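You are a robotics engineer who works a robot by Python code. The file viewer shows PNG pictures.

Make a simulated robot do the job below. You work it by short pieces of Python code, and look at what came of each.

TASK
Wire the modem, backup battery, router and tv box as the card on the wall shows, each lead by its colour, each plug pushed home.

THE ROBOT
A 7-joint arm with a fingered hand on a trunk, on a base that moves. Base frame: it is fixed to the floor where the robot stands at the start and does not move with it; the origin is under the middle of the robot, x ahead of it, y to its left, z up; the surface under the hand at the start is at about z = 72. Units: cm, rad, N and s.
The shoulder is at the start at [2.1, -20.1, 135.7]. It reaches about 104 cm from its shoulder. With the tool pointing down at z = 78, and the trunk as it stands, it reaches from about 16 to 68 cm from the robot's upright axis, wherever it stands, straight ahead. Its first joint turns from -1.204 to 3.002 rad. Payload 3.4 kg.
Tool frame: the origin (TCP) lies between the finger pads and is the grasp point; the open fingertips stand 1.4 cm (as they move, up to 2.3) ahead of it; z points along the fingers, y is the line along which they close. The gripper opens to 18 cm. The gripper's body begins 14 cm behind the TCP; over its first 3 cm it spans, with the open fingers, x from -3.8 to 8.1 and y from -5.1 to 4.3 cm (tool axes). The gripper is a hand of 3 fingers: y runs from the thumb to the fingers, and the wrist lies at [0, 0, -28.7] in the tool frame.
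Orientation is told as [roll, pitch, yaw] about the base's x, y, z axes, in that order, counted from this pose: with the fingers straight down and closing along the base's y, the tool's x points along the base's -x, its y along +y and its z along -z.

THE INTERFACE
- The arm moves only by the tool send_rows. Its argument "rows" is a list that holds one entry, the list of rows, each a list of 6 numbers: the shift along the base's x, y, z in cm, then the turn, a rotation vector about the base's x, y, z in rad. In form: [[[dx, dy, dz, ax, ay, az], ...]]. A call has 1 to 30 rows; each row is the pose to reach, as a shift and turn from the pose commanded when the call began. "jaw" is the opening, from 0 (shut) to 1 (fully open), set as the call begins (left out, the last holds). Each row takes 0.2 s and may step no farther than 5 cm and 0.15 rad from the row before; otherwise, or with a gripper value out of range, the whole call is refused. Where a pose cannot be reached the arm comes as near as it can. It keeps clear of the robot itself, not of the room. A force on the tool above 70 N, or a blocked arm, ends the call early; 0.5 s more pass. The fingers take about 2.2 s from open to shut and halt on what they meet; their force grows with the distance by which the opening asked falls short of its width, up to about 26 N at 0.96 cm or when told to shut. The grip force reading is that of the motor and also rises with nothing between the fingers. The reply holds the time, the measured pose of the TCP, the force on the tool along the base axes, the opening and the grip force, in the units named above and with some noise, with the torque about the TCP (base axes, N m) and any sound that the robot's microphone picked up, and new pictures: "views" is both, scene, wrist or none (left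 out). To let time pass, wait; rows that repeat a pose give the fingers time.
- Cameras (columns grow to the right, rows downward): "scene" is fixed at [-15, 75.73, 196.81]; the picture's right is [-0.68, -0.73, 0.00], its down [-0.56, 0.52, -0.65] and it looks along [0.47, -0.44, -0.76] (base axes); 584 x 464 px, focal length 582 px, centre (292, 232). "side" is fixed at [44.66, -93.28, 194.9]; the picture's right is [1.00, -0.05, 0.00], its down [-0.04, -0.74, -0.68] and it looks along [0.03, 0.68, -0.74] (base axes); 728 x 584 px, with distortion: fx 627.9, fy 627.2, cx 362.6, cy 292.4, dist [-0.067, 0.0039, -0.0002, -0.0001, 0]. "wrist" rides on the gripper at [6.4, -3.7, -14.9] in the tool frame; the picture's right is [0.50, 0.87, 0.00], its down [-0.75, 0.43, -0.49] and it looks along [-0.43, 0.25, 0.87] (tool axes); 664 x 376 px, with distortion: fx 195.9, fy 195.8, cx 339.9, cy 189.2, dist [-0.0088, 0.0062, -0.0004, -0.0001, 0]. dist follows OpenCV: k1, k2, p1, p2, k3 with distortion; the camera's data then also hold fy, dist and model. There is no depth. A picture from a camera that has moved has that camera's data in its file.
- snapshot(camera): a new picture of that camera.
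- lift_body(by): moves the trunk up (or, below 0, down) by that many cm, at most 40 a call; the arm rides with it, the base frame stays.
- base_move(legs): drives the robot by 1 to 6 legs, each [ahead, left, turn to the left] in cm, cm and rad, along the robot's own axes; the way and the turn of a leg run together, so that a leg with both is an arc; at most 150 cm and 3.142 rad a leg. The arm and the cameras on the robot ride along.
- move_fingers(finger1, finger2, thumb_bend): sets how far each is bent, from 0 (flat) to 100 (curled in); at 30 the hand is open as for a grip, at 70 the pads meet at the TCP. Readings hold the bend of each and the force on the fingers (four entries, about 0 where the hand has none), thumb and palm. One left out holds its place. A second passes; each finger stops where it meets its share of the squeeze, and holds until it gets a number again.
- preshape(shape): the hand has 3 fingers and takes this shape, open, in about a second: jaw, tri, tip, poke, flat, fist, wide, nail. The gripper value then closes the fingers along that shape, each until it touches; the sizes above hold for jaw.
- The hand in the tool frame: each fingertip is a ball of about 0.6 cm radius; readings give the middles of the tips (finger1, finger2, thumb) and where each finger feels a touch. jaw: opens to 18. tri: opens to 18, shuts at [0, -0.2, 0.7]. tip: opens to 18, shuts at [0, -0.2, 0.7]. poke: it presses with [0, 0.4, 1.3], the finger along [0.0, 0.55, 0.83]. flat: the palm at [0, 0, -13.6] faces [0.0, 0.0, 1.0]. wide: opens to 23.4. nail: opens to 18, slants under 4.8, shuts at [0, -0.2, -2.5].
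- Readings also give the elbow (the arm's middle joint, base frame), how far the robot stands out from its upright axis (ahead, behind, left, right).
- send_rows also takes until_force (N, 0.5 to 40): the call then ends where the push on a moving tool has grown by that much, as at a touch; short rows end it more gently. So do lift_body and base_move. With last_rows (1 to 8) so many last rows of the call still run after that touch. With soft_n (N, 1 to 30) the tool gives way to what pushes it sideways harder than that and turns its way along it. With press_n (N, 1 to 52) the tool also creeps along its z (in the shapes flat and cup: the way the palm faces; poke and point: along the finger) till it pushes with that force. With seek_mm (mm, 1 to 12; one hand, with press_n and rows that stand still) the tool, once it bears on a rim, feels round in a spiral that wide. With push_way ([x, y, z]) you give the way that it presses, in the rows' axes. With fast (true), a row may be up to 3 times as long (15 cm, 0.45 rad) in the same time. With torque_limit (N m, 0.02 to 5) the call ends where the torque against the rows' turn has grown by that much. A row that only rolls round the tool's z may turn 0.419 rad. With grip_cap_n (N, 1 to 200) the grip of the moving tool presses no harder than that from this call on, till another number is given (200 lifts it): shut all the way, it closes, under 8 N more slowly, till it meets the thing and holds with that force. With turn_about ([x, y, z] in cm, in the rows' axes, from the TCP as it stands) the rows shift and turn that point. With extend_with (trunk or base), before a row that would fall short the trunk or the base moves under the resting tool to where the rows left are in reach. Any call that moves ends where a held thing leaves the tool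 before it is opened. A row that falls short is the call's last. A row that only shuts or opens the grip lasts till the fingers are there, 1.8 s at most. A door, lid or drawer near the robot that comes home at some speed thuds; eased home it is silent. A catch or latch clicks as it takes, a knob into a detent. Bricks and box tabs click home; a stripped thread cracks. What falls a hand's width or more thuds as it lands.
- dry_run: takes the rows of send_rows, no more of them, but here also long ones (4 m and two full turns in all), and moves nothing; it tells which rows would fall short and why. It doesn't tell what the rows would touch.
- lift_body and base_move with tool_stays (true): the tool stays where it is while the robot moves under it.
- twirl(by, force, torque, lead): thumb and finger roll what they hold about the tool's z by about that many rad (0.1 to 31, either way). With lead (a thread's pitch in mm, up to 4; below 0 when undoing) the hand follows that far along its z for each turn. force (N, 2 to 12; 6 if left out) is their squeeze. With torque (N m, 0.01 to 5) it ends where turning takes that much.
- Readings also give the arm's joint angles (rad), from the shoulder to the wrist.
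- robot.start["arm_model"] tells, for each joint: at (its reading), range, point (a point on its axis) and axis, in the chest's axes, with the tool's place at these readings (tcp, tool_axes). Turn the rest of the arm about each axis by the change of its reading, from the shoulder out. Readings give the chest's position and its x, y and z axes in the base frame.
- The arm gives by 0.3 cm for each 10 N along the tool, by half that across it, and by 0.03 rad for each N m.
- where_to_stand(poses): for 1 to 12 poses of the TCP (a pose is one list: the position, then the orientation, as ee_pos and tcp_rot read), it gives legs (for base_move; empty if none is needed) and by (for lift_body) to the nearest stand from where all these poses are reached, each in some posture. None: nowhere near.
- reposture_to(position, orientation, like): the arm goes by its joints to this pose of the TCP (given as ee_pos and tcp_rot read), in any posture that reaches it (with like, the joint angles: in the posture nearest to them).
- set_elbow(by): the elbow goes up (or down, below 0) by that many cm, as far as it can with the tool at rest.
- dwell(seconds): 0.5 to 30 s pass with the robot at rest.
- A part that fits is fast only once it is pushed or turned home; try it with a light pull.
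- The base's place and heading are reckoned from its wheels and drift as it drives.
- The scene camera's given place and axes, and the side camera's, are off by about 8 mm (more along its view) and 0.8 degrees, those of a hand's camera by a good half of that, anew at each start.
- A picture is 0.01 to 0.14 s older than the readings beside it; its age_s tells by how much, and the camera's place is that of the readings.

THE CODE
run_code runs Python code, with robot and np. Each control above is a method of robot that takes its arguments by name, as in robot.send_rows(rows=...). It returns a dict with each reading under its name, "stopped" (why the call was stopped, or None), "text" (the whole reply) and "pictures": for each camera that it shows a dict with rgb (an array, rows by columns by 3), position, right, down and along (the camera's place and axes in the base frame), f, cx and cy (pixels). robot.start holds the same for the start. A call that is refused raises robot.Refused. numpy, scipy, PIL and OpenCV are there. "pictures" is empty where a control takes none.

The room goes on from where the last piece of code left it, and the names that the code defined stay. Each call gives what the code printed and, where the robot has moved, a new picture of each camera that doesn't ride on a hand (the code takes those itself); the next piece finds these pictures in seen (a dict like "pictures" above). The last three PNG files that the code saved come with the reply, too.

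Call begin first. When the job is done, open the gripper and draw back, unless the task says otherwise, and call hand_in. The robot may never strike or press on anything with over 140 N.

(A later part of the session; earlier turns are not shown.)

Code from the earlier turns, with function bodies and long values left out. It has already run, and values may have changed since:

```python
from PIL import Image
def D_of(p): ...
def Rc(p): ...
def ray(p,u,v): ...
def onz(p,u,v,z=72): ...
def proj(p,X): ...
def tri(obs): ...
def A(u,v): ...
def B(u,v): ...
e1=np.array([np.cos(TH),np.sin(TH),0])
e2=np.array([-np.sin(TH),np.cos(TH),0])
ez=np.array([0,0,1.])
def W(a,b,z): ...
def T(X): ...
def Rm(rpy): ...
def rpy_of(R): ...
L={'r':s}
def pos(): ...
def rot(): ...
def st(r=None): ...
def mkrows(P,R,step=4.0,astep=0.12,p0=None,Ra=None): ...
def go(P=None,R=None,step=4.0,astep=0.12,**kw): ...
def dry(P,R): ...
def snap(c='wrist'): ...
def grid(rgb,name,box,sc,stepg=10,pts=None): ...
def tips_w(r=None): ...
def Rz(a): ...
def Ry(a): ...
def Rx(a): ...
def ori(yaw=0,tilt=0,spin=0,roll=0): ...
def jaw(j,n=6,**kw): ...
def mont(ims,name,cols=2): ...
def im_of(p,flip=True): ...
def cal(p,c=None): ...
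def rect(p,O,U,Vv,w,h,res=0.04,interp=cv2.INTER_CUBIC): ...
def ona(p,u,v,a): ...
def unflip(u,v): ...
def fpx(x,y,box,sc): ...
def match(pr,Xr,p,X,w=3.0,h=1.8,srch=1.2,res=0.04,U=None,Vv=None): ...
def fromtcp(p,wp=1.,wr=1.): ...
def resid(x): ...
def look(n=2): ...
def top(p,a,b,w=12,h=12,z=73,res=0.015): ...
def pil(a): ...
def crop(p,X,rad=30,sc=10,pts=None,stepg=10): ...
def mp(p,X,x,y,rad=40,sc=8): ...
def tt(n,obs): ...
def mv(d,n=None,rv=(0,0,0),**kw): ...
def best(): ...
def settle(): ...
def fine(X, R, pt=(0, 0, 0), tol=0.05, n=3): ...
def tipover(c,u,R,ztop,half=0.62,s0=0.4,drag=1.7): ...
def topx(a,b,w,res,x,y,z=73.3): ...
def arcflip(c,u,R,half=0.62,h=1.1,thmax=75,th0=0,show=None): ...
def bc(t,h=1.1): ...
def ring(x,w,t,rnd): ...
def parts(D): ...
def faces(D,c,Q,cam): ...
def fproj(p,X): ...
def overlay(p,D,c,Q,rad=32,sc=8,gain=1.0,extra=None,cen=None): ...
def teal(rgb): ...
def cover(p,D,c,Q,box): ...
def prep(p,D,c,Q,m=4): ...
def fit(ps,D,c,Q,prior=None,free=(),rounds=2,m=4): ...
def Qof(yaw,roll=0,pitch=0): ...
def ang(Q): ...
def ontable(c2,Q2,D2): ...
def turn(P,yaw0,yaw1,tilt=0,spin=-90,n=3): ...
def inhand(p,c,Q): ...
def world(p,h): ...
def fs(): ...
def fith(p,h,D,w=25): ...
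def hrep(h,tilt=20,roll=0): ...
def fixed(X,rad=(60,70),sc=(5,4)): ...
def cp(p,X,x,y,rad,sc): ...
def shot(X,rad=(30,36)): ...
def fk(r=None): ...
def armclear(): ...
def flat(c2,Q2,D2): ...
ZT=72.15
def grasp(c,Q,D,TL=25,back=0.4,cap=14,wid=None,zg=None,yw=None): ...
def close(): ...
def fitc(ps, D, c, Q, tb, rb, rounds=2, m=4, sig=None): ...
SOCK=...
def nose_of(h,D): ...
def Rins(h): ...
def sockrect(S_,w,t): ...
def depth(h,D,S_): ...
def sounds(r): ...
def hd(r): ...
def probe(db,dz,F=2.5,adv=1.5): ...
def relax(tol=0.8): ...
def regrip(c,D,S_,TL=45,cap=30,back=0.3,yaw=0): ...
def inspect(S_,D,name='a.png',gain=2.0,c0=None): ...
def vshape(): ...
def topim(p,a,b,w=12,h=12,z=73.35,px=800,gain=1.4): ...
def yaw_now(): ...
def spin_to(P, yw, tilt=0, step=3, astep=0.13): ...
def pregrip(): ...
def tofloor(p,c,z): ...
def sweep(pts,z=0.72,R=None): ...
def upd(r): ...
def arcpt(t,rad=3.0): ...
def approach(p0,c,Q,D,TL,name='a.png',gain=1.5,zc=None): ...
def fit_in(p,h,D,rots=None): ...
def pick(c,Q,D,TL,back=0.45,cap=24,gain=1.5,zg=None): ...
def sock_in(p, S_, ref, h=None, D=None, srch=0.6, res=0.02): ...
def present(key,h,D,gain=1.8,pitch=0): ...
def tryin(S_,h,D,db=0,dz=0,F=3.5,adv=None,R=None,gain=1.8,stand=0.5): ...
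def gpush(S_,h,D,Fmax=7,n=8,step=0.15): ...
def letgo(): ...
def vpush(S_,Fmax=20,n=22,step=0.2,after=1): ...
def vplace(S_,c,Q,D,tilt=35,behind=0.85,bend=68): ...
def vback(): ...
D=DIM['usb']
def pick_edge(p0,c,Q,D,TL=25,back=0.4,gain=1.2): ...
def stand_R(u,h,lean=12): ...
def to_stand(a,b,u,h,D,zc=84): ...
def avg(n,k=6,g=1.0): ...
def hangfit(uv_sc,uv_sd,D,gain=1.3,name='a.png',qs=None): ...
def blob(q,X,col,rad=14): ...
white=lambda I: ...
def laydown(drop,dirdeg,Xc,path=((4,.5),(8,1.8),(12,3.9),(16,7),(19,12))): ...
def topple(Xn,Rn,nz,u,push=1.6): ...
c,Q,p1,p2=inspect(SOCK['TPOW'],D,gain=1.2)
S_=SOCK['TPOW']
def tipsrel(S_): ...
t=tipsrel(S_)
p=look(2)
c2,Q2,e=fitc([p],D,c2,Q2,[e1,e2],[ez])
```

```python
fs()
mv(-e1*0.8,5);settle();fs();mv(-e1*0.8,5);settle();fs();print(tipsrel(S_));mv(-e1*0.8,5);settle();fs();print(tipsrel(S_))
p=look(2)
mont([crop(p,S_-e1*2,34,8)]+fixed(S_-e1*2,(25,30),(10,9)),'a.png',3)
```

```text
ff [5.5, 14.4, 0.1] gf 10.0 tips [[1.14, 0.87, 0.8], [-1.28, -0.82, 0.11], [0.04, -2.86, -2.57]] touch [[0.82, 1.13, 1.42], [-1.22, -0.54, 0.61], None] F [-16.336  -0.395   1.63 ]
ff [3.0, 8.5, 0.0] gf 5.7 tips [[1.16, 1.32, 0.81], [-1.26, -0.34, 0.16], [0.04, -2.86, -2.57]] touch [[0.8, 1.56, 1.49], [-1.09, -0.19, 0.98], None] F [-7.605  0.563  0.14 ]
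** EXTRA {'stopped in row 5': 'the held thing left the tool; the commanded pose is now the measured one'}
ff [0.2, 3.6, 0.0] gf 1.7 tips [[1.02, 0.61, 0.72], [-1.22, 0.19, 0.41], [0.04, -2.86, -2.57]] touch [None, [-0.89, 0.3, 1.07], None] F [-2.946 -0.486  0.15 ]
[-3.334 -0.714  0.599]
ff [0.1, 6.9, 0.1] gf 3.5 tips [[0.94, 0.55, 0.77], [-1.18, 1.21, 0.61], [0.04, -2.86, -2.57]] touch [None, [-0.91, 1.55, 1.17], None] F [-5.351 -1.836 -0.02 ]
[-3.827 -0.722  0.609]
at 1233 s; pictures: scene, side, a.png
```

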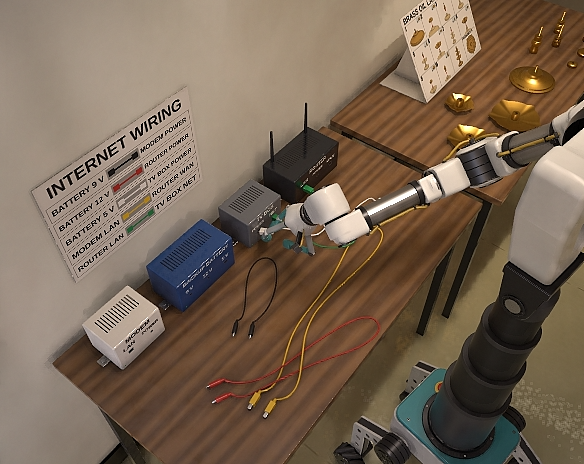

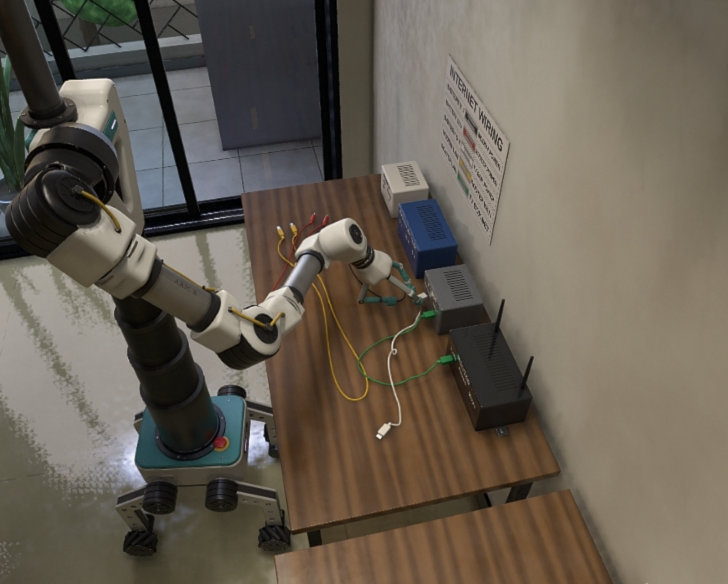

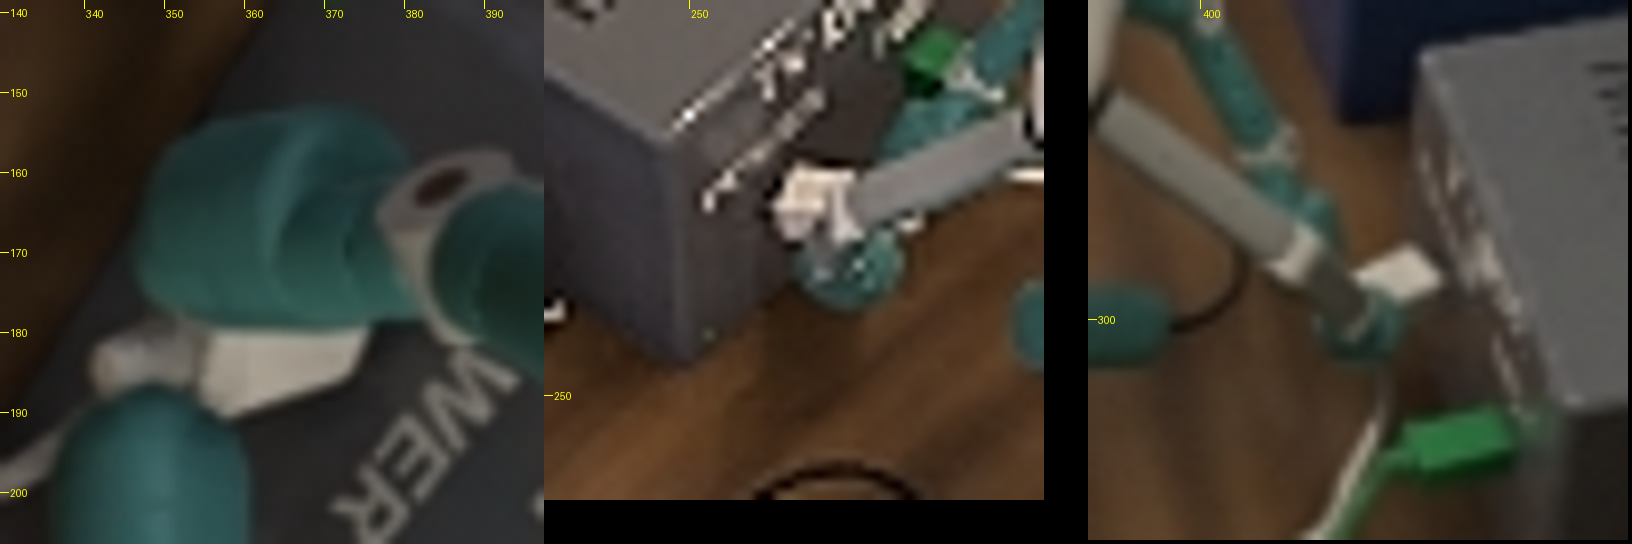

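```python
for k in range(6):
    t=tipsrel(S_)
    mv(-e1*0.3+ez*np.clip(-t[2],-.25,.25)+e2*np.clip(-t[1],-.15,.15),3);r=settle();print(np.round(tipsrel(S_),2),np.round(T(r['mean force']),1),r['finger forces'][:2],r['fingertips'][:2])
    if max(r['finger forces'][:2])<0.4: break
p=look(2)
mont([crop(p,S_-e1*2,34,8)]+fixed(S_-e1*2,(25,30),(10,9)),'a.png',3)
```

```text
[-3.99 -0.74  0.49] [-6.9 -2.7  0.8] [0.0, 8.5] [[0.94, 0.55, 0.77], [-1.3, 1.6, 0.7]]
[-4.17 -0.55  0.31] [-6.8 -2.1  0.9] [0.0, 8.2] [[0.94, 0.55, 0.77], [-1.31, 1.79, 0.79]]
[-4.42 -0.46  0.13] [-7.1 -2.4  0.5] [0.0, 8.2] [[0.94, 0.55, 0.77], [-1.47, 2.02, 0.77]]
[-4.48 -0.27  0.13] [-7.1 -2.2  0.5] [0.0, 8.3] [[0.94, 0.55, 0.77], [-1.5, 2.44, 0.77]]
[-4.62 -0.19  0.06] [-7.1 -2.2  0.3] [0.1, 8.7] [[0.94, 0.55, 0.77], [-1.46, 2.96, 0.82]]
[-4.73 -0.23  0.03] [-7.  -2.3  0.1] [0.0, 9.1] [[0.94, 0.55, 0.77], [-1.73, 3.33, 0.94]]
at 1245 s; pictures: scene, side, a.png
```

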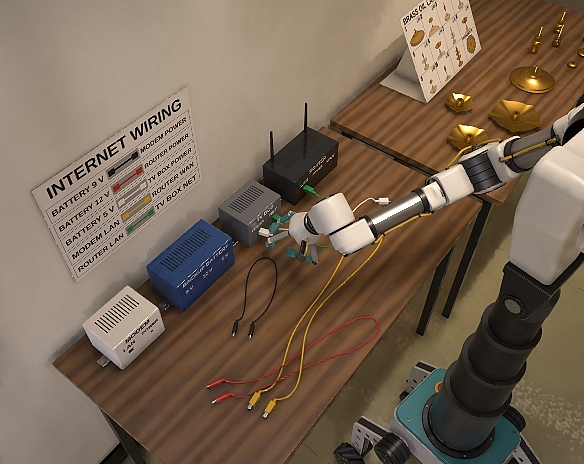

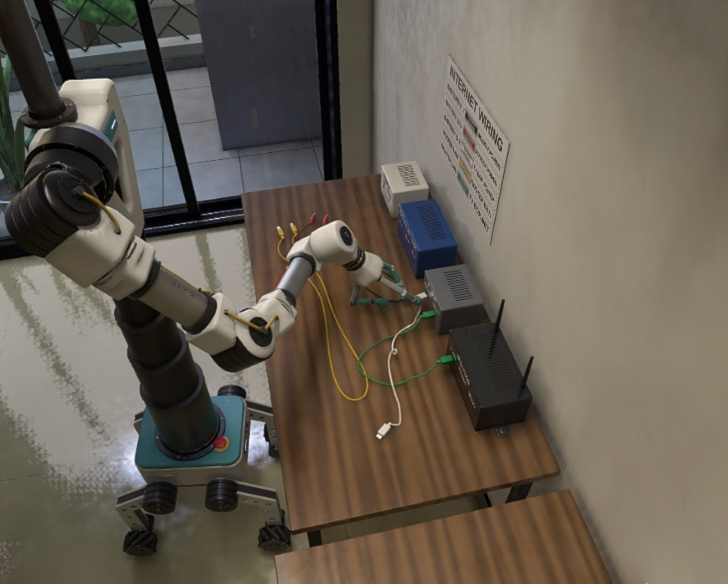

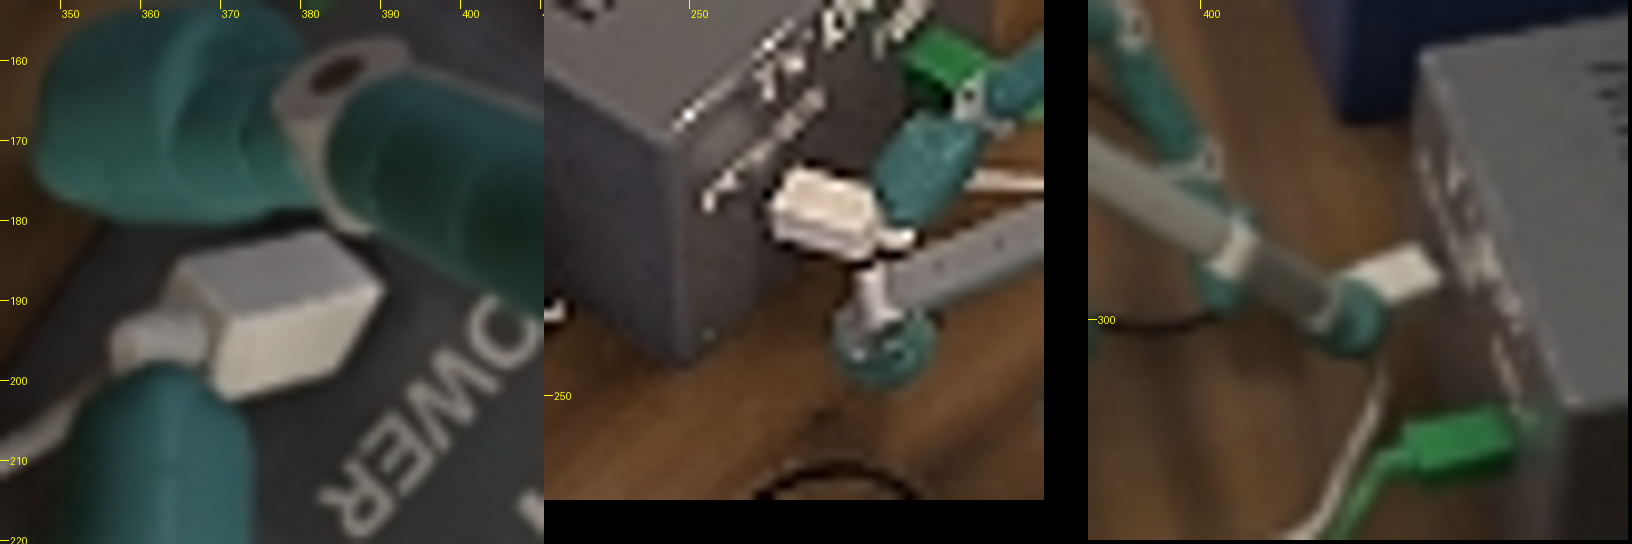

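```python
print(L['r']['bend'])
upd(robot.move_fingers(finger2=68));settle();fs();print(L['r']['bend'])
p=look(2)
mont([crop(p,S_-e1*2,34,8)]+fixed(S_-e1*2,(25,30),(10,9)),'a.png',3)
```

```text
[68.0, 59.0, 48.0]
ff [0.0, 0.0, 0.0] gf 0.0 tips [[0.94, 0.55, 0.77], [-0.82, 0.94, 0.77], [0.04, -2.86, -2.57]] touch None F [-0.299 -0.324 -0.14 ]
[68.0, 68.0, 48.0]
at 1247 s; pictures: scene, side, a.png
```

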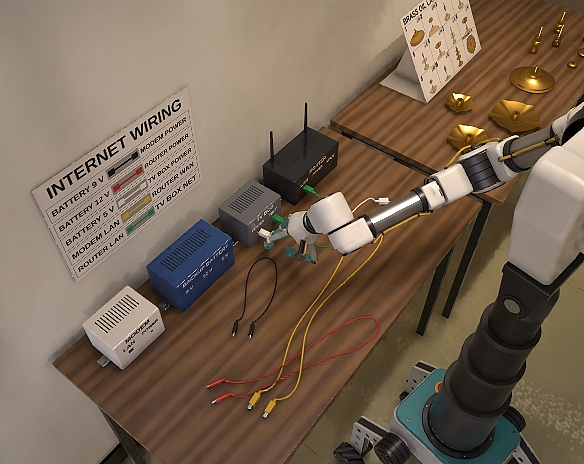

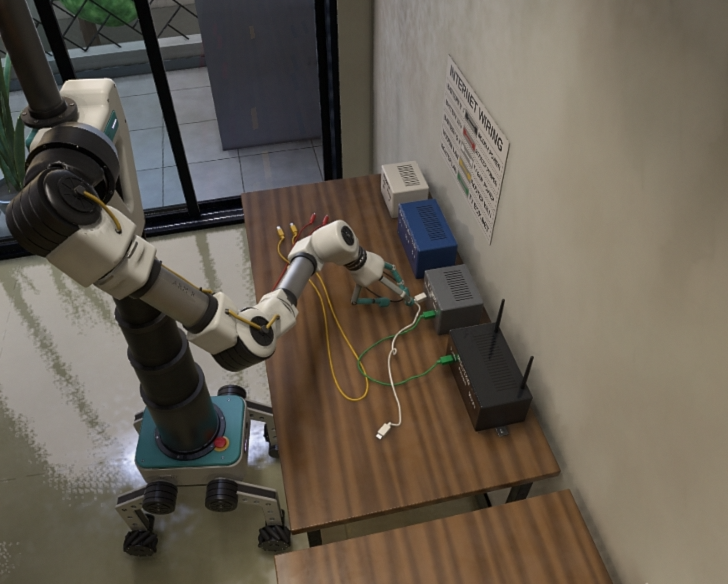

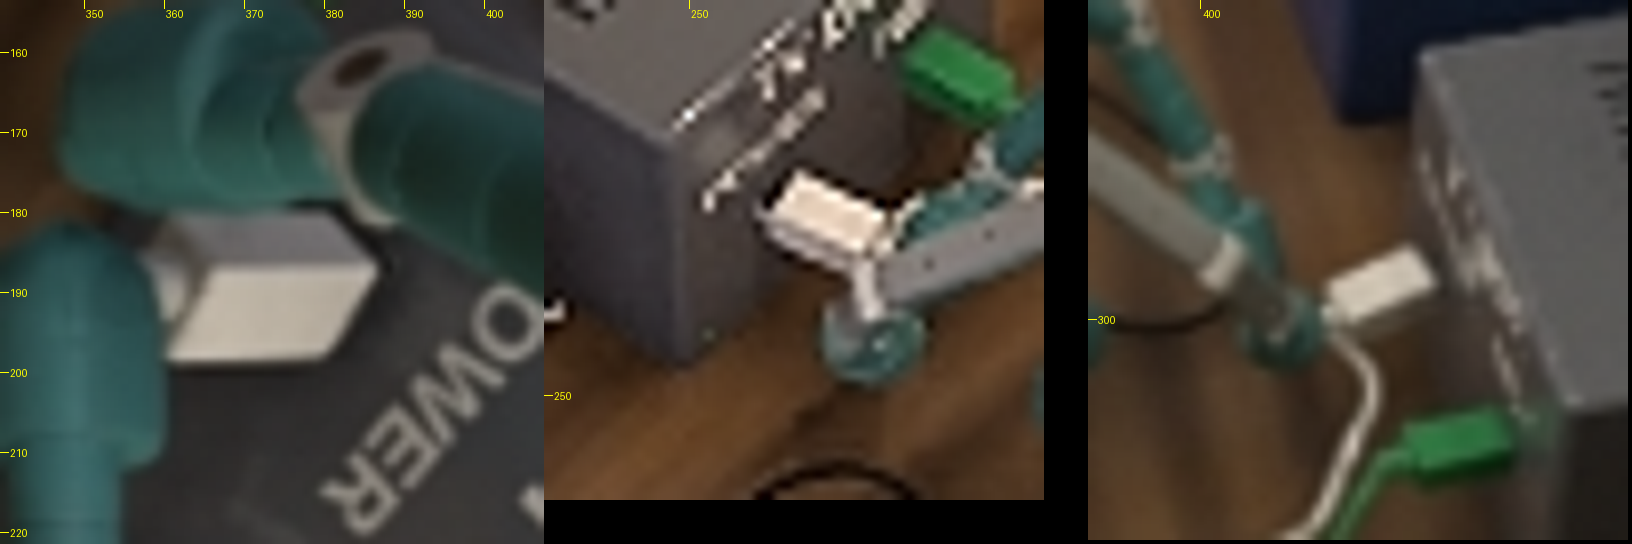

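```python
mv(-e1*0.5+ez*1.0,4);mv(ez*3.5,4);upd(robot.move_fingers(finger1=50,finger2=50,thumb_bend=50))
c,Q,p1,p2=inspect(S_,D,gain=1.2)
print(robot.start['arm_model']['joints'][6] if 'joints' in robot.start['arm_model'] else robot.start['arm_model']);print(L['r']['joint angles'])
```

```text
[-2.031 -0.409 -0.12 ] [11.019 -6.628 -0.412] 12.465048856555233 gap 0.69
{'at': [1.13289, 1.66557, -0.94894, 2.13908, 1.69803, -1.70484, -1.07757], 'range': [[-1.15192, 2.96706], [-0.40143, 2.56563], [-2.56563, 2.56563], [0.03491, 2.51327], [-2.86234, 2.86234], [-2.00713, 2.00713], [-3.00197, 3.00197]], 'point': [[1.83, -11.76, 0.13], [1.83, -19.25, 0.18], [0.84, -30.74, 0.71], [1.67, -57.79, 2.56], [13.04, -55.25, 4.5], [37.25, -49.7, 7.78], [37.27, -49.77, 2.28]], 'axis': [[0.0, -1.0, 0.0062], [-0.4229, -0.0056, -0.9062], [-0.0858, -0.9952, 0.0462], [-0.1818, 0.0613, 0.9814], [0.8718, 0.4717, 0.132], [0.4743, -0.8803, 0.0135], [0.0049, -0.0127, -0.9999]], 'slides': [False, False, False, False, False, False, False], 'tcp': [37.39, -50.07, -20.94], 'tool_axes': [[-1.0, -0.0009, -0.0049], [-0.0008, 0.9999, -0.0127], [0.0049, -0.0127, -0.9999]]}
[1.168, 0.08, -1.642, 1.182, 1.199, -1.157, -0.927]
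at 1258 s; pictures: scene, side, a.png
```

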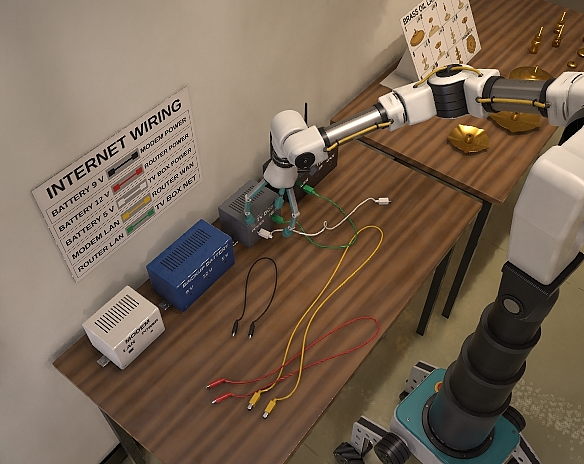

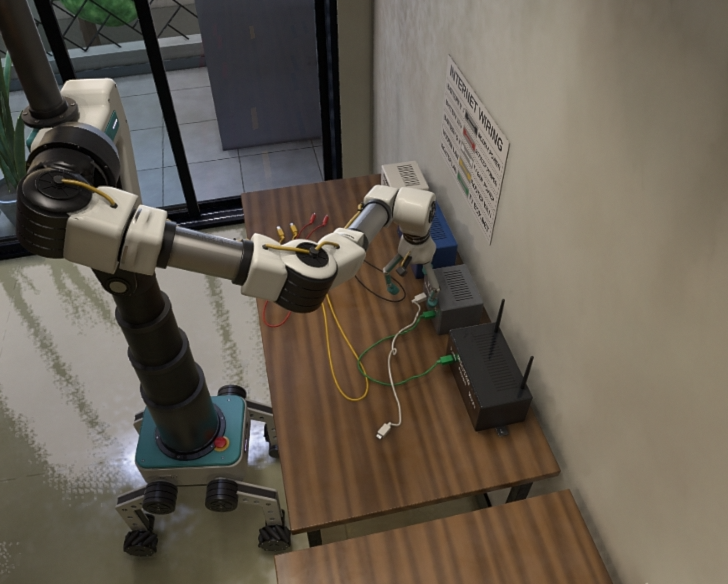

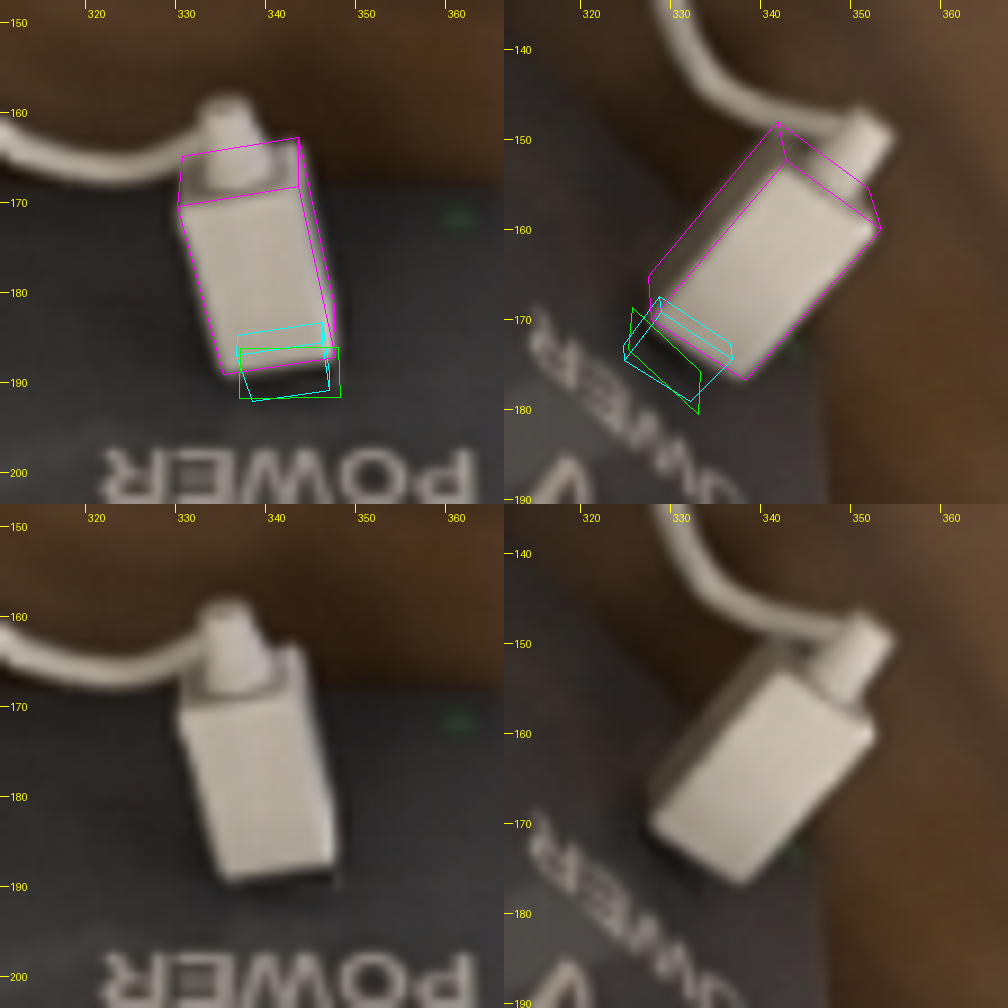

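```python
def rshape(th=62):
    upd(robot.preshape(shape='nail'));jaw(0.2,10);upd(robot.move_fingers(finger1=62,finger2=62));upd(robot.move_fingers(finger1=68,finger2=68));settle();print(L['r']['fingertips'],L['r']['bend'])
go(S_+W(-9,0,9),ori(0,20,0));go(S_+W(-10,0,8),ori(0,35,50));rshape()
R=ori(0,48,90);PV=np.mean(L['r']['fingertips'][:2],0)
rear=c-Q[:,0]*D['L']/2;X=rear-Q[:,0]*0.85;print(T(X-S_))
go(X+ez*4-e1*2-R@PV,R,step=2);armclear();print(L['r']['joint angles'])
p=look(2)
mont([crop(p,S_-e1*2,68,4)]+fixed(S_-e1*4+ez*3,(50,60),(5,4.5)),'a.png',3)
```

```text
[[0.87, 0.6, 0.83], [-0.9, 0.54, 0.71], [0.02, -2.46, -2.54]] [68.0, 68.0, 48.0]
[-4.2   -0.831 -0.377]
arm clear: table 17.8 wall 38.1 elbow [ 32.389 -28.149 118.579]
[1.157, 0.136, -2.21, 1.543, 0.108, -1.145, -1.075]
at 1273 s; pictures: scene, side, a.png
```

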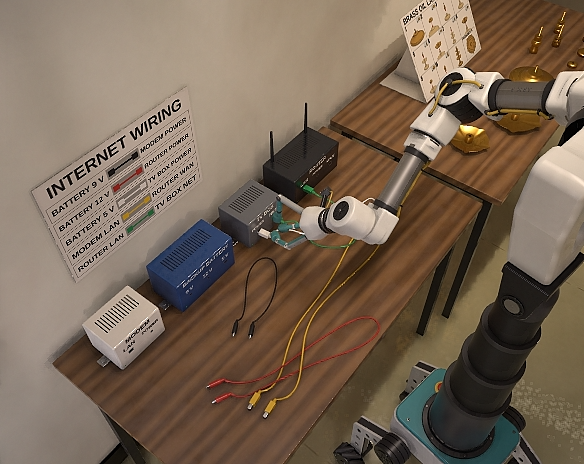

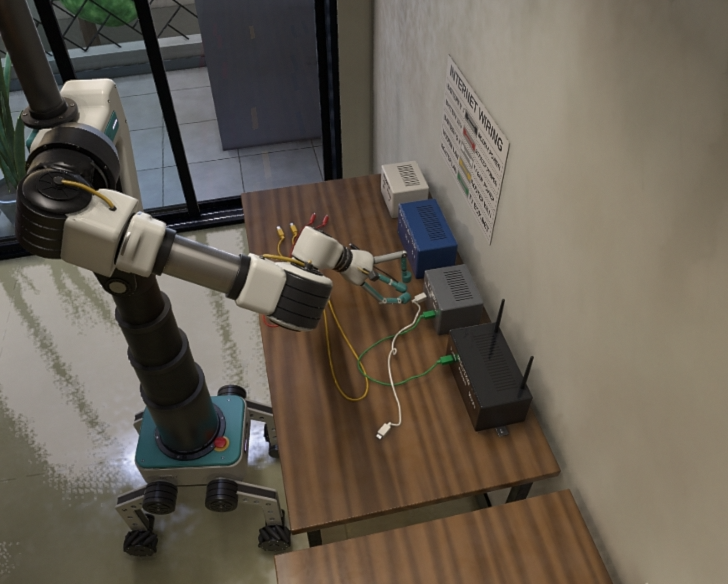

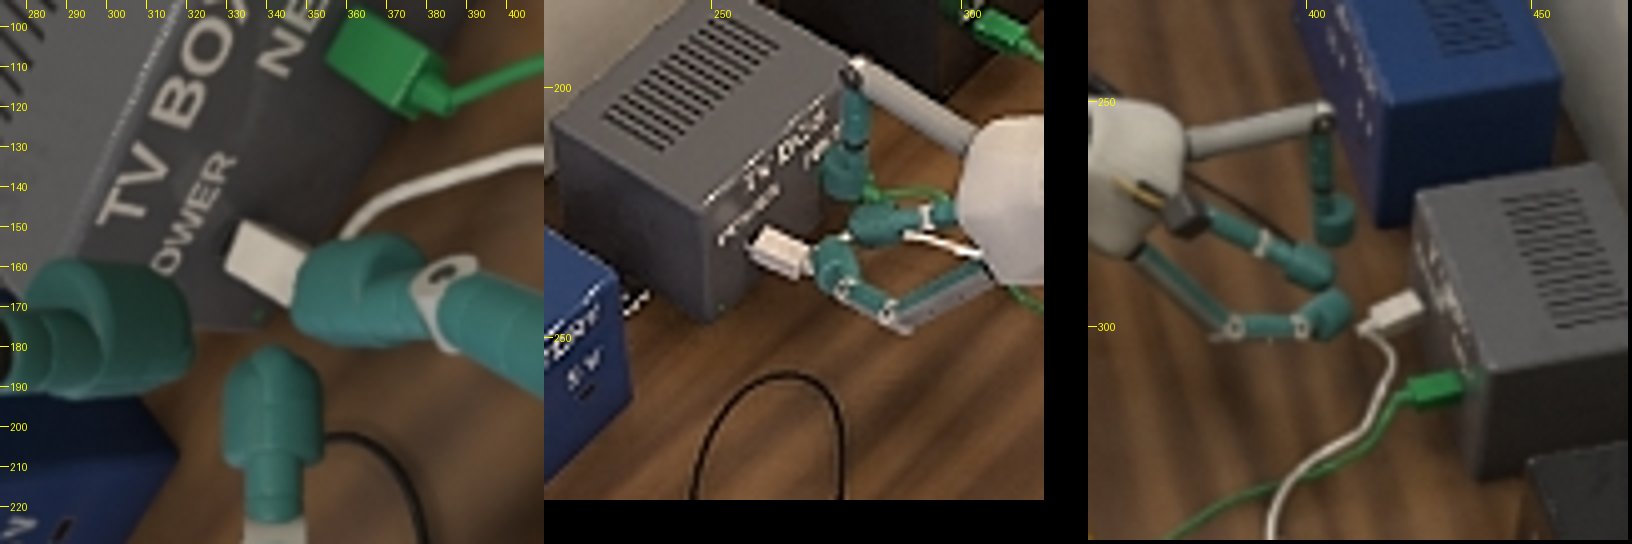

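```python
X=rear-Q[:,0]*0.9;X[2]=S_[2]-0.2
fine(X+ez*2,R,PV,n=2);r=mv(-ez*2,10,until_force=1.5);print(r['stopped'],fine(X,R,PV,n=1));fs()
def tstate():
    r=upd(robot.dwell(seconds=0.5));t=tipsrel(S_);print('tips',np.round(t,2),'F',np.round(T(r['mean force']),1),'ff',r['finger forces'][:2],r['fingertips'][:2],L['heard']);return t,T(r['mean force'])
L['heard']=None
t,F=tstate()
for k in range(4):
    mv(e1*0.04+e2*(-t[1]-0.1)/4+ez*(-t[2]-0.05)/4,2);tstate()
p=look(2)
c2,Q2,e=fitc([p],D,c+e2*.2,Qof(4),[e1,e2],[ez]);print(T(c2-S_),ang(Q2),e)
mont([overlay(p,D,c2,Q2,34,8,1.2,[sockrect(S_,1.4,.65)],S_-e1*2)]+fixed(S_-e1*2,(25,30),(10,9)),'a.png',3)
```

```text
None [ 0.    -0.019  0.039]
ff [0.0, 0.0, 0.0] gf 0.0 tips [[0.87, 0.6, 0.83], [-0.9, 0.54, 0.71], [0.02, -2.46, -2.54]] touch None F [ 0.179 -0.082  0.32 ]
tips [-4.24 -0.81 -0.23] F [ 0.   0.2 -0. ] ff [0.0, 0.0] [[0.87, 0.6, 0.83], [-0.9, 0.54, 0.71]] None
tips [-4.24 -0.53 -0.21] F [-0.4 -0.3 -0.2] ff [0.4, 0.0] [[0.87, 0.6, 0.83], [-0.9, 0.54, 0.71]] None
tips [-4.1  -0.51 -0.23] F [0.4 0.  0.5] ff [0.2, 0.1] [[0.87, 0.6, 0.83], [-0.9, 0.54, 0.71]] None
tips [-4.17 -0.3  -0.06] F [-0.1 -0.2  0.1] ff [0.2, 0.0] [[0.83, 0.43, 0.66], [-0.9, 0.54, 0.71]] None
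tips [-4.14 -0.19 -0.03] F [ 0.1 -0.3  0.6] ff [0.2, 0.0] [[0.98, 0.47, 0.73], [-0.9, 0.54, 0.71]] None
[-2.066 -0.133 -0.12 ] [6.28 0.   0.  ] 11.77555848156938
at 1285 s; pictures: scene, side, a.png
```

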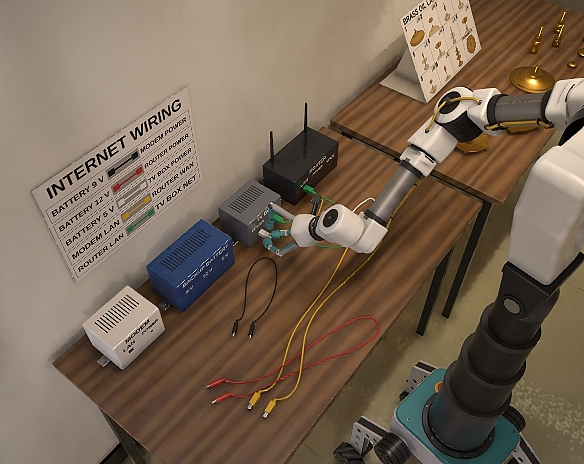

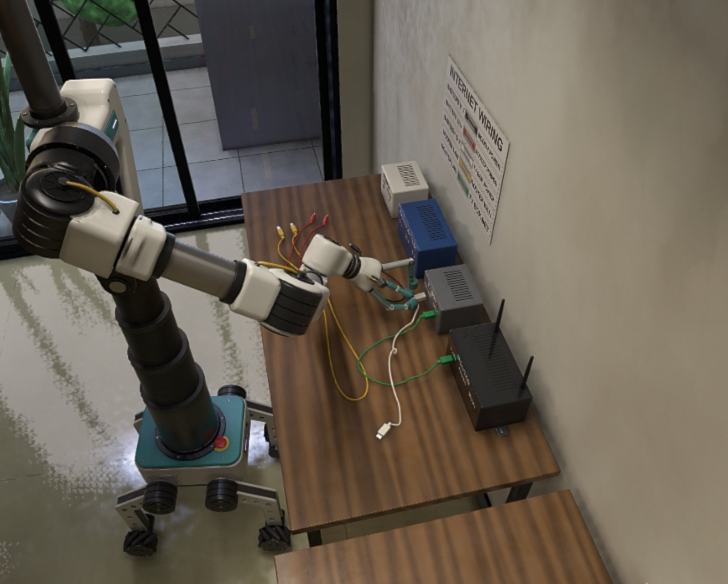

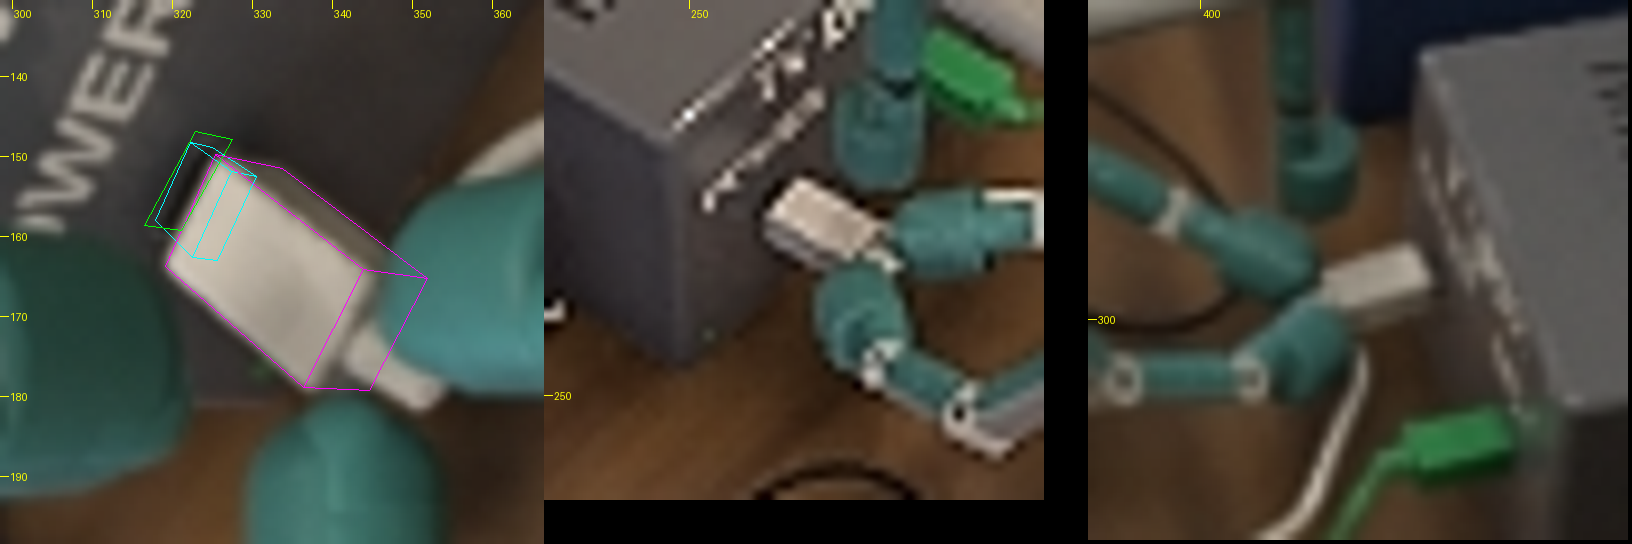

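```python
def rpush(S_,Fmax=14,n=20,step=0.12,b0=0,z0=0,ims=None):
    L['heard']=None;t,F=tstate();cnt=0
    for k in range(n):
        corr=np.clip(-(t[1:]-[b0,z0])*0.35,-.07,.07)
        mv(e1*step+e2*corr[0]+ez*corr[1],2);t,F=tstate()
        if ims is not None and k%3==2: ims.append(crop(look(1),S_-e1*2,30,6))
        if L['heard']:
            if cnt>=1 or -F[0]>10: break
            cnt+=1
        if -F[0]>Fmax or np.hypot(*t[1:])>0.7: break
ims=[];rpush(S_,14,ims=ims)
p=look(2)
c2,Q2,e=fitc([p],D,c2,Q2,[e1,e2],[ez]);print(T(c2-S_),ang(Q2),e)
mont(ims+[overlay(p,D,c2,Q2,30,6,1.2,[sockrect(S_,1.4,.65)],S_-e1*2)]+fixed(S_-e1*2,(25,30),(7,6)),'a.png',4)
```

```text
tips [-4.14 -0.2  -0.03] F [-0.3 -0.4 -0.2] ff [0.1, 0.1] [[0.98, 0.47, 0.73], [-0.9, 0.54, 0.71]] None
tips [-3.94 -0.15 -0.03] F [-0.1 -0.2  0.5] ff [0.2, 0.1] [[0.98, 0.47, 0.73], [-0.9, 0.54, 0.71]] None
tips [-3.82  0.   -0.03] F [-1.  -0.5  0.1] ff [0.6, 0.5] [[0.9, 0.47, 0.69], [-0.9, 0.45, 0.79]] None
** EXTRA {'stopped in row 1': 'the held thing left the tool; the commanded pose is now the measured one'}
tips [-3.86  0.07 -0.06] F [-1.2 -0.6  0. ] ff [0.9, 0.5] [[0.87, 0.44, 0.73], [-1.02, 0.58, 0.73]] None
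** EXTRA {'stopped in row 2': 'the held thing left the tool; the commanded pose is now the measured one'}
tips [-3.98 -0.18 -0.07] F [-2.2  0.5  0.2] ff [0.7, 2.1] [[0.99, 0.58, 0.74], [-0.71, 0.58, 0.81]] None
** EXTRA {'stopped in row 2': 'the held thing left the tool; the commanded pose is now the measured one'}
tips [-4.06  0.12 -0.08] F [-1.1 -0.3  0.2] ff [1.1, 1.3] [[0.67, 0.66, 0.68], [-1.07, 0.64, 0.74]] None
** EXTRA {'stopped in row 2': 'the held thing left the tool; the commanded pose is now the measured one'}
tips [-3.83 -0.09  0.15] F [-0.   0.1  0.2] ff [0.1, 0.0] [[1.03, 0.38, 0.74], [-0.77, 0.53, 0.64]] None
tips [-3.71 -0.07  0.07] F [-0.   0.4 -0.1] ff [0.1, 0.1] [[1.07, 0.55, 0.77], [-0.85, 0.5, 0.64]] None
tips [-3.56 -0.08 -0.07] F [-0.4 -0.2 -0.1] ff [0.0, 0.0] [[1.07, 0.55, 0.77], [-0.85, 0.5, 0.64]] None
tips [-3.41 -0.1  -0.06] F [-0.2  0.1  0.4] ff [0.1, 0.0] [[1.07, 0.55, 0.77], [-0.85, 0.5, 0.64]] None
tips [-3.35 -0.02 -0.02] F [-0.2 -0.1 -0.1] ff [0.1, 0.0] [[1.07, 0.55, 0.77], [-0.85, 0.5, 0.64]] None
tips [-3.18  0.06 -0.06] F [0.1 0.  0. ] ff [0.0, 0.0] [[1.07, 0.55, 0.77], [-0.85, 0.5, 0.64]] None
tips [-3.05  0.01  0.07] F [0.1 0.  0.1] ff [0.1, 0.0] [[1.07, 0.55, 0.77], [-0.85, 0.5, 0.64]] None
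tips [-2.98 -0.02  0.05] F [ 0.2 -0.3  0.2] ff [0.0, 0.1] [[1.07, 0.55, 0.77], [-0.85, 0.5, 0.64]] None
tips [-2.94 -0.07  0.05] F [-0.   0.   0.4] ff [0.0, 0.0] [[1.07, 0.55, 0.77], [-0.85, 0.5, 0.64]] None
tips [-2.68  0.05 -0.03] F [ 0.2 -0.4 -0.3] ff [0.0, 0.0] [[1.07, 0.55, 0.77], [-0.85, 0.5, 0.64]] None
tips [-2.61 -0.05 -0.01] F [-0.2  0.5 -0.1] ff [0.0, 0.1] [[1.07, 0.55, 0.77], [-0.85, 0.5, 0.64]] None
tips [-2.43 -0.1  -0.01] F [-0.1 -0.2  0.1] ff [0.0, 0.1] [[1.07, 0.55, 0.77], [-0.85, 0.5, 0.64]] None
tips [-2.38  0.09  0.01] F [-0.2 -0.3  0.3] ff [0.0, 0.0] [[1.07, 0.55, 0.77], [-0.85, 0.5, 0.64]] None
tips [-2.21  0.12  0.  ] F [-0.4  0.1 -0.2] ff [0.0, 0.0] [[1.07, 0.55, 0.77], [-0.85, 0.5, 0.64]] None
tips [-2.07  0.03 -0.  ] F [ 0.2 -0.1  0.1] ff [0.0, 0.0] [[1.07, 0.55, 0.77], [-0.85, 0.5, 0.64]] None
[-1.951  0.012 -0.12 ] [4.574 0.    0.   ] 12.338713527840413
at 1321 s; pictures: scene, side, a.png
```

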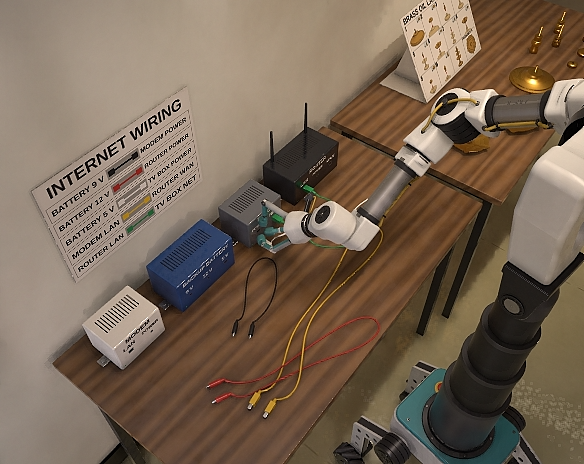

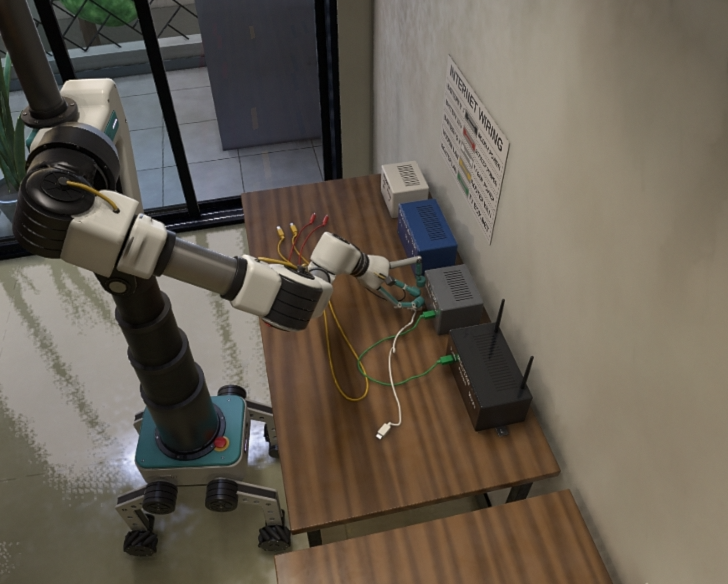

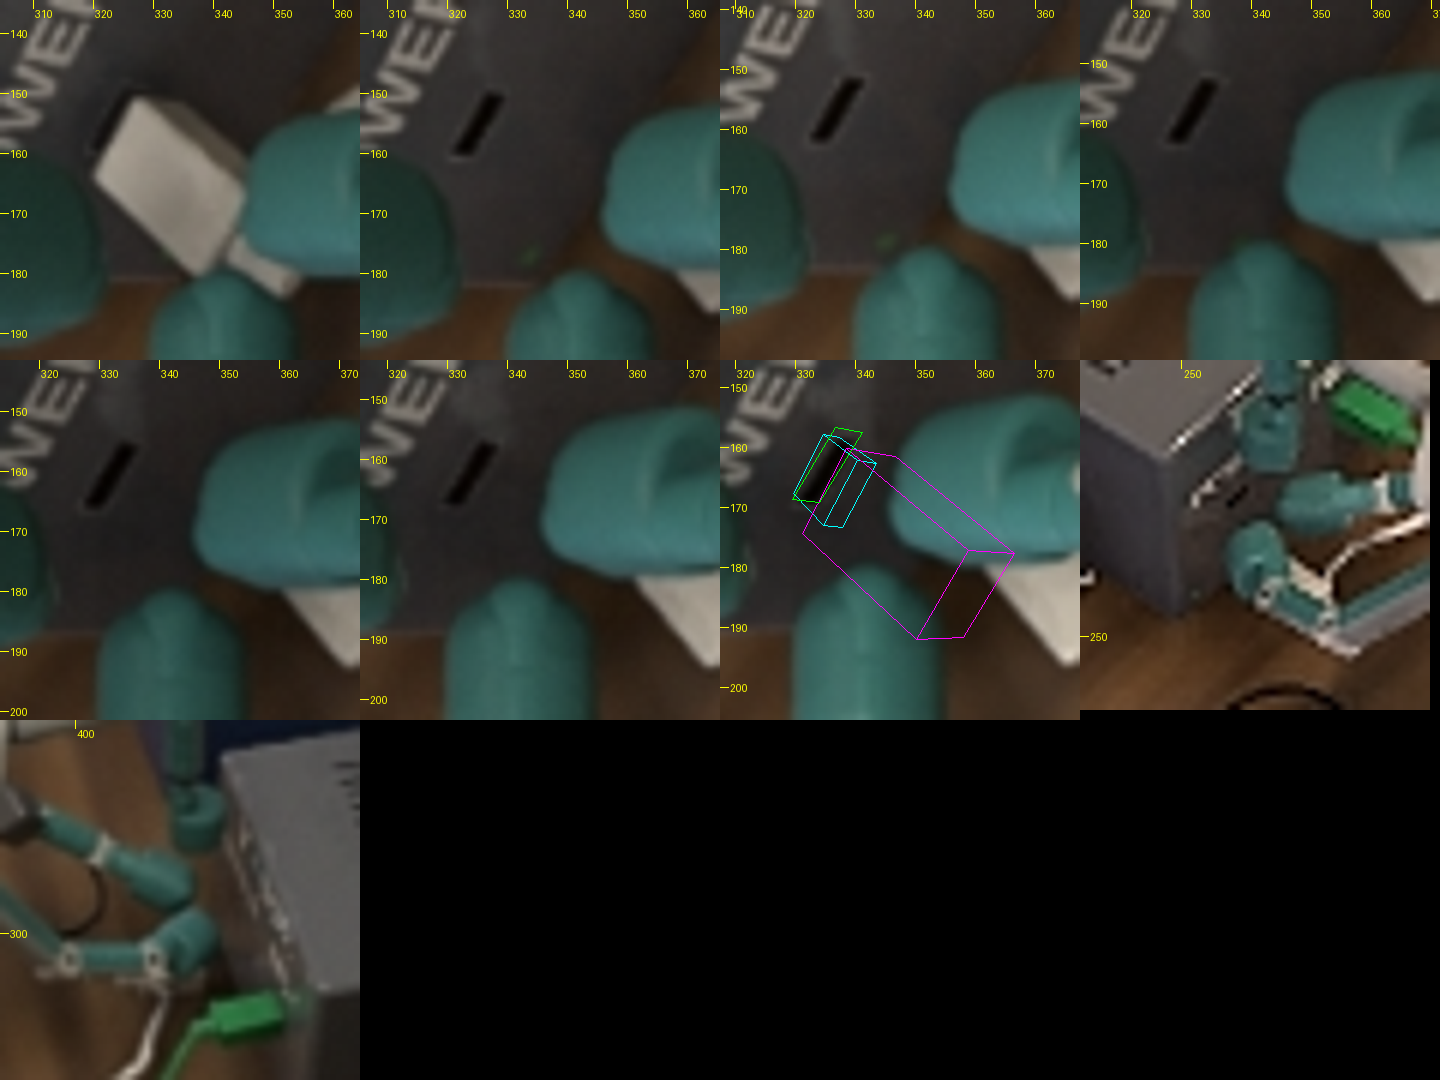

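```python
mv(-e1*2+ez*2,4);mv(-e1*3+ez*5,4);upd(robot.move_fingers(finger1=45,finger2=45,thumb_bend=45))
go(S_+W(-9,0,9),ori(0,30,30));go(S_+W(-7,0,4),ori(0,15,-30));pw1=look(3)
go(S_+W(-4.5,0,2.5),ori(0,52,-30));armclear();ps=look(12)
mont([topim(pw1,62,2,14,14,ZT+1.2,700,1.3),pil(3*rect(ps,S_,-e2,-ez,3.5,3.5,0.005))],'a.png')
```

```text
arm clear: table 13.3 wall 37.4 elbow [ 20.229 -25.74  104.283]
at 1337 s; pictures: scene, side, a.png
```

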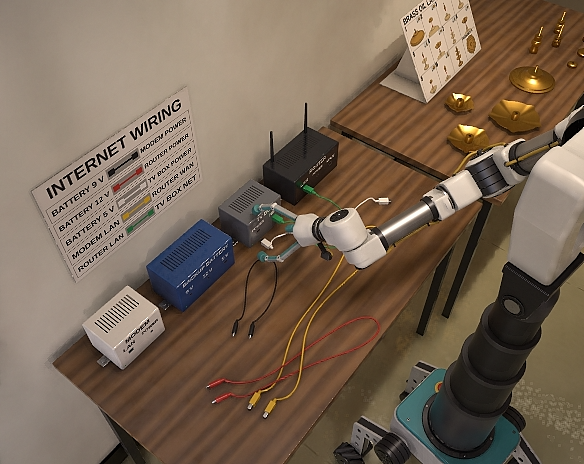

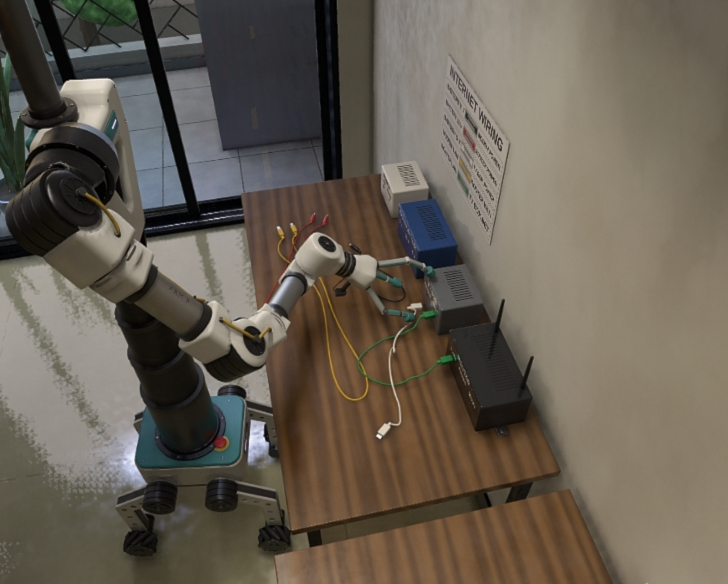

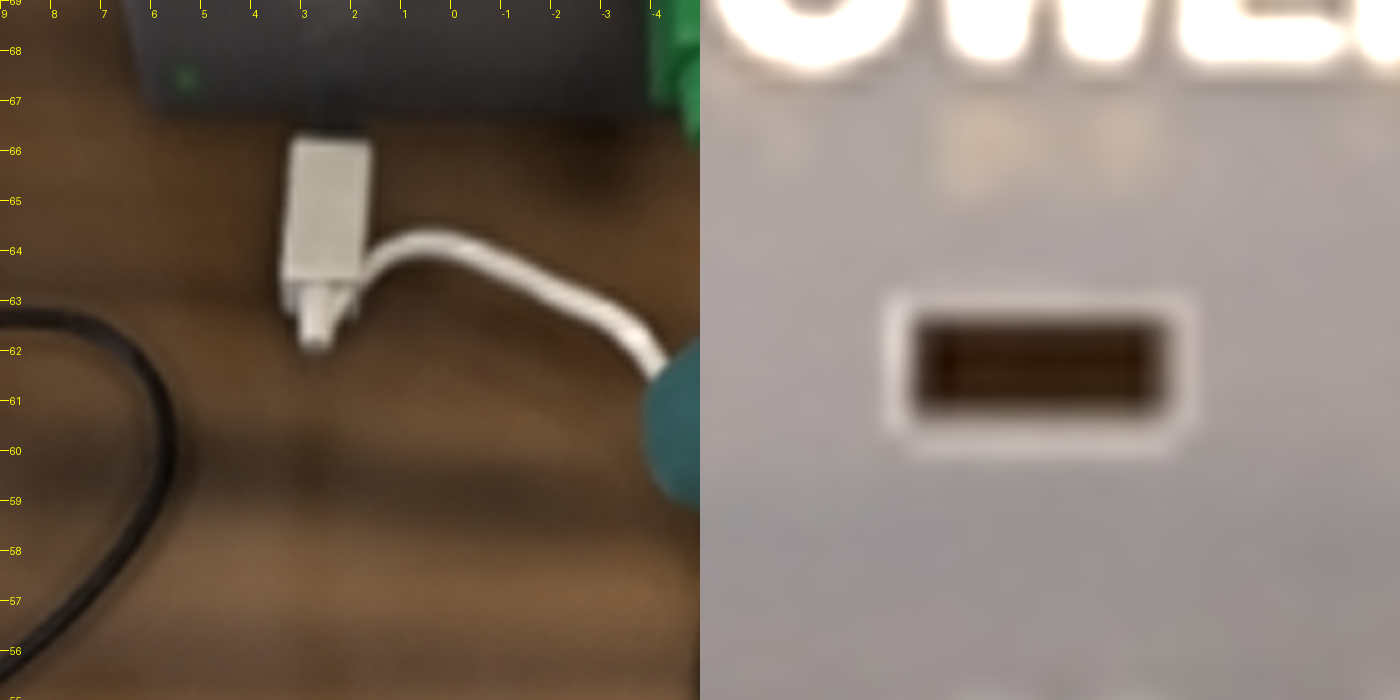

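```python
go(W(56,-8,86),ori(0,5,-30));po=look(3)
pil(po['rgb']*1.4).resize((1328,752),Image.BICUBIC).save('b.png')
topim(po,52,-10,56,40,ZT+.3,1400,1.4).save('a.png')
```

```text
at 1340 s; pictures: scene, side, b.png, a.png
```

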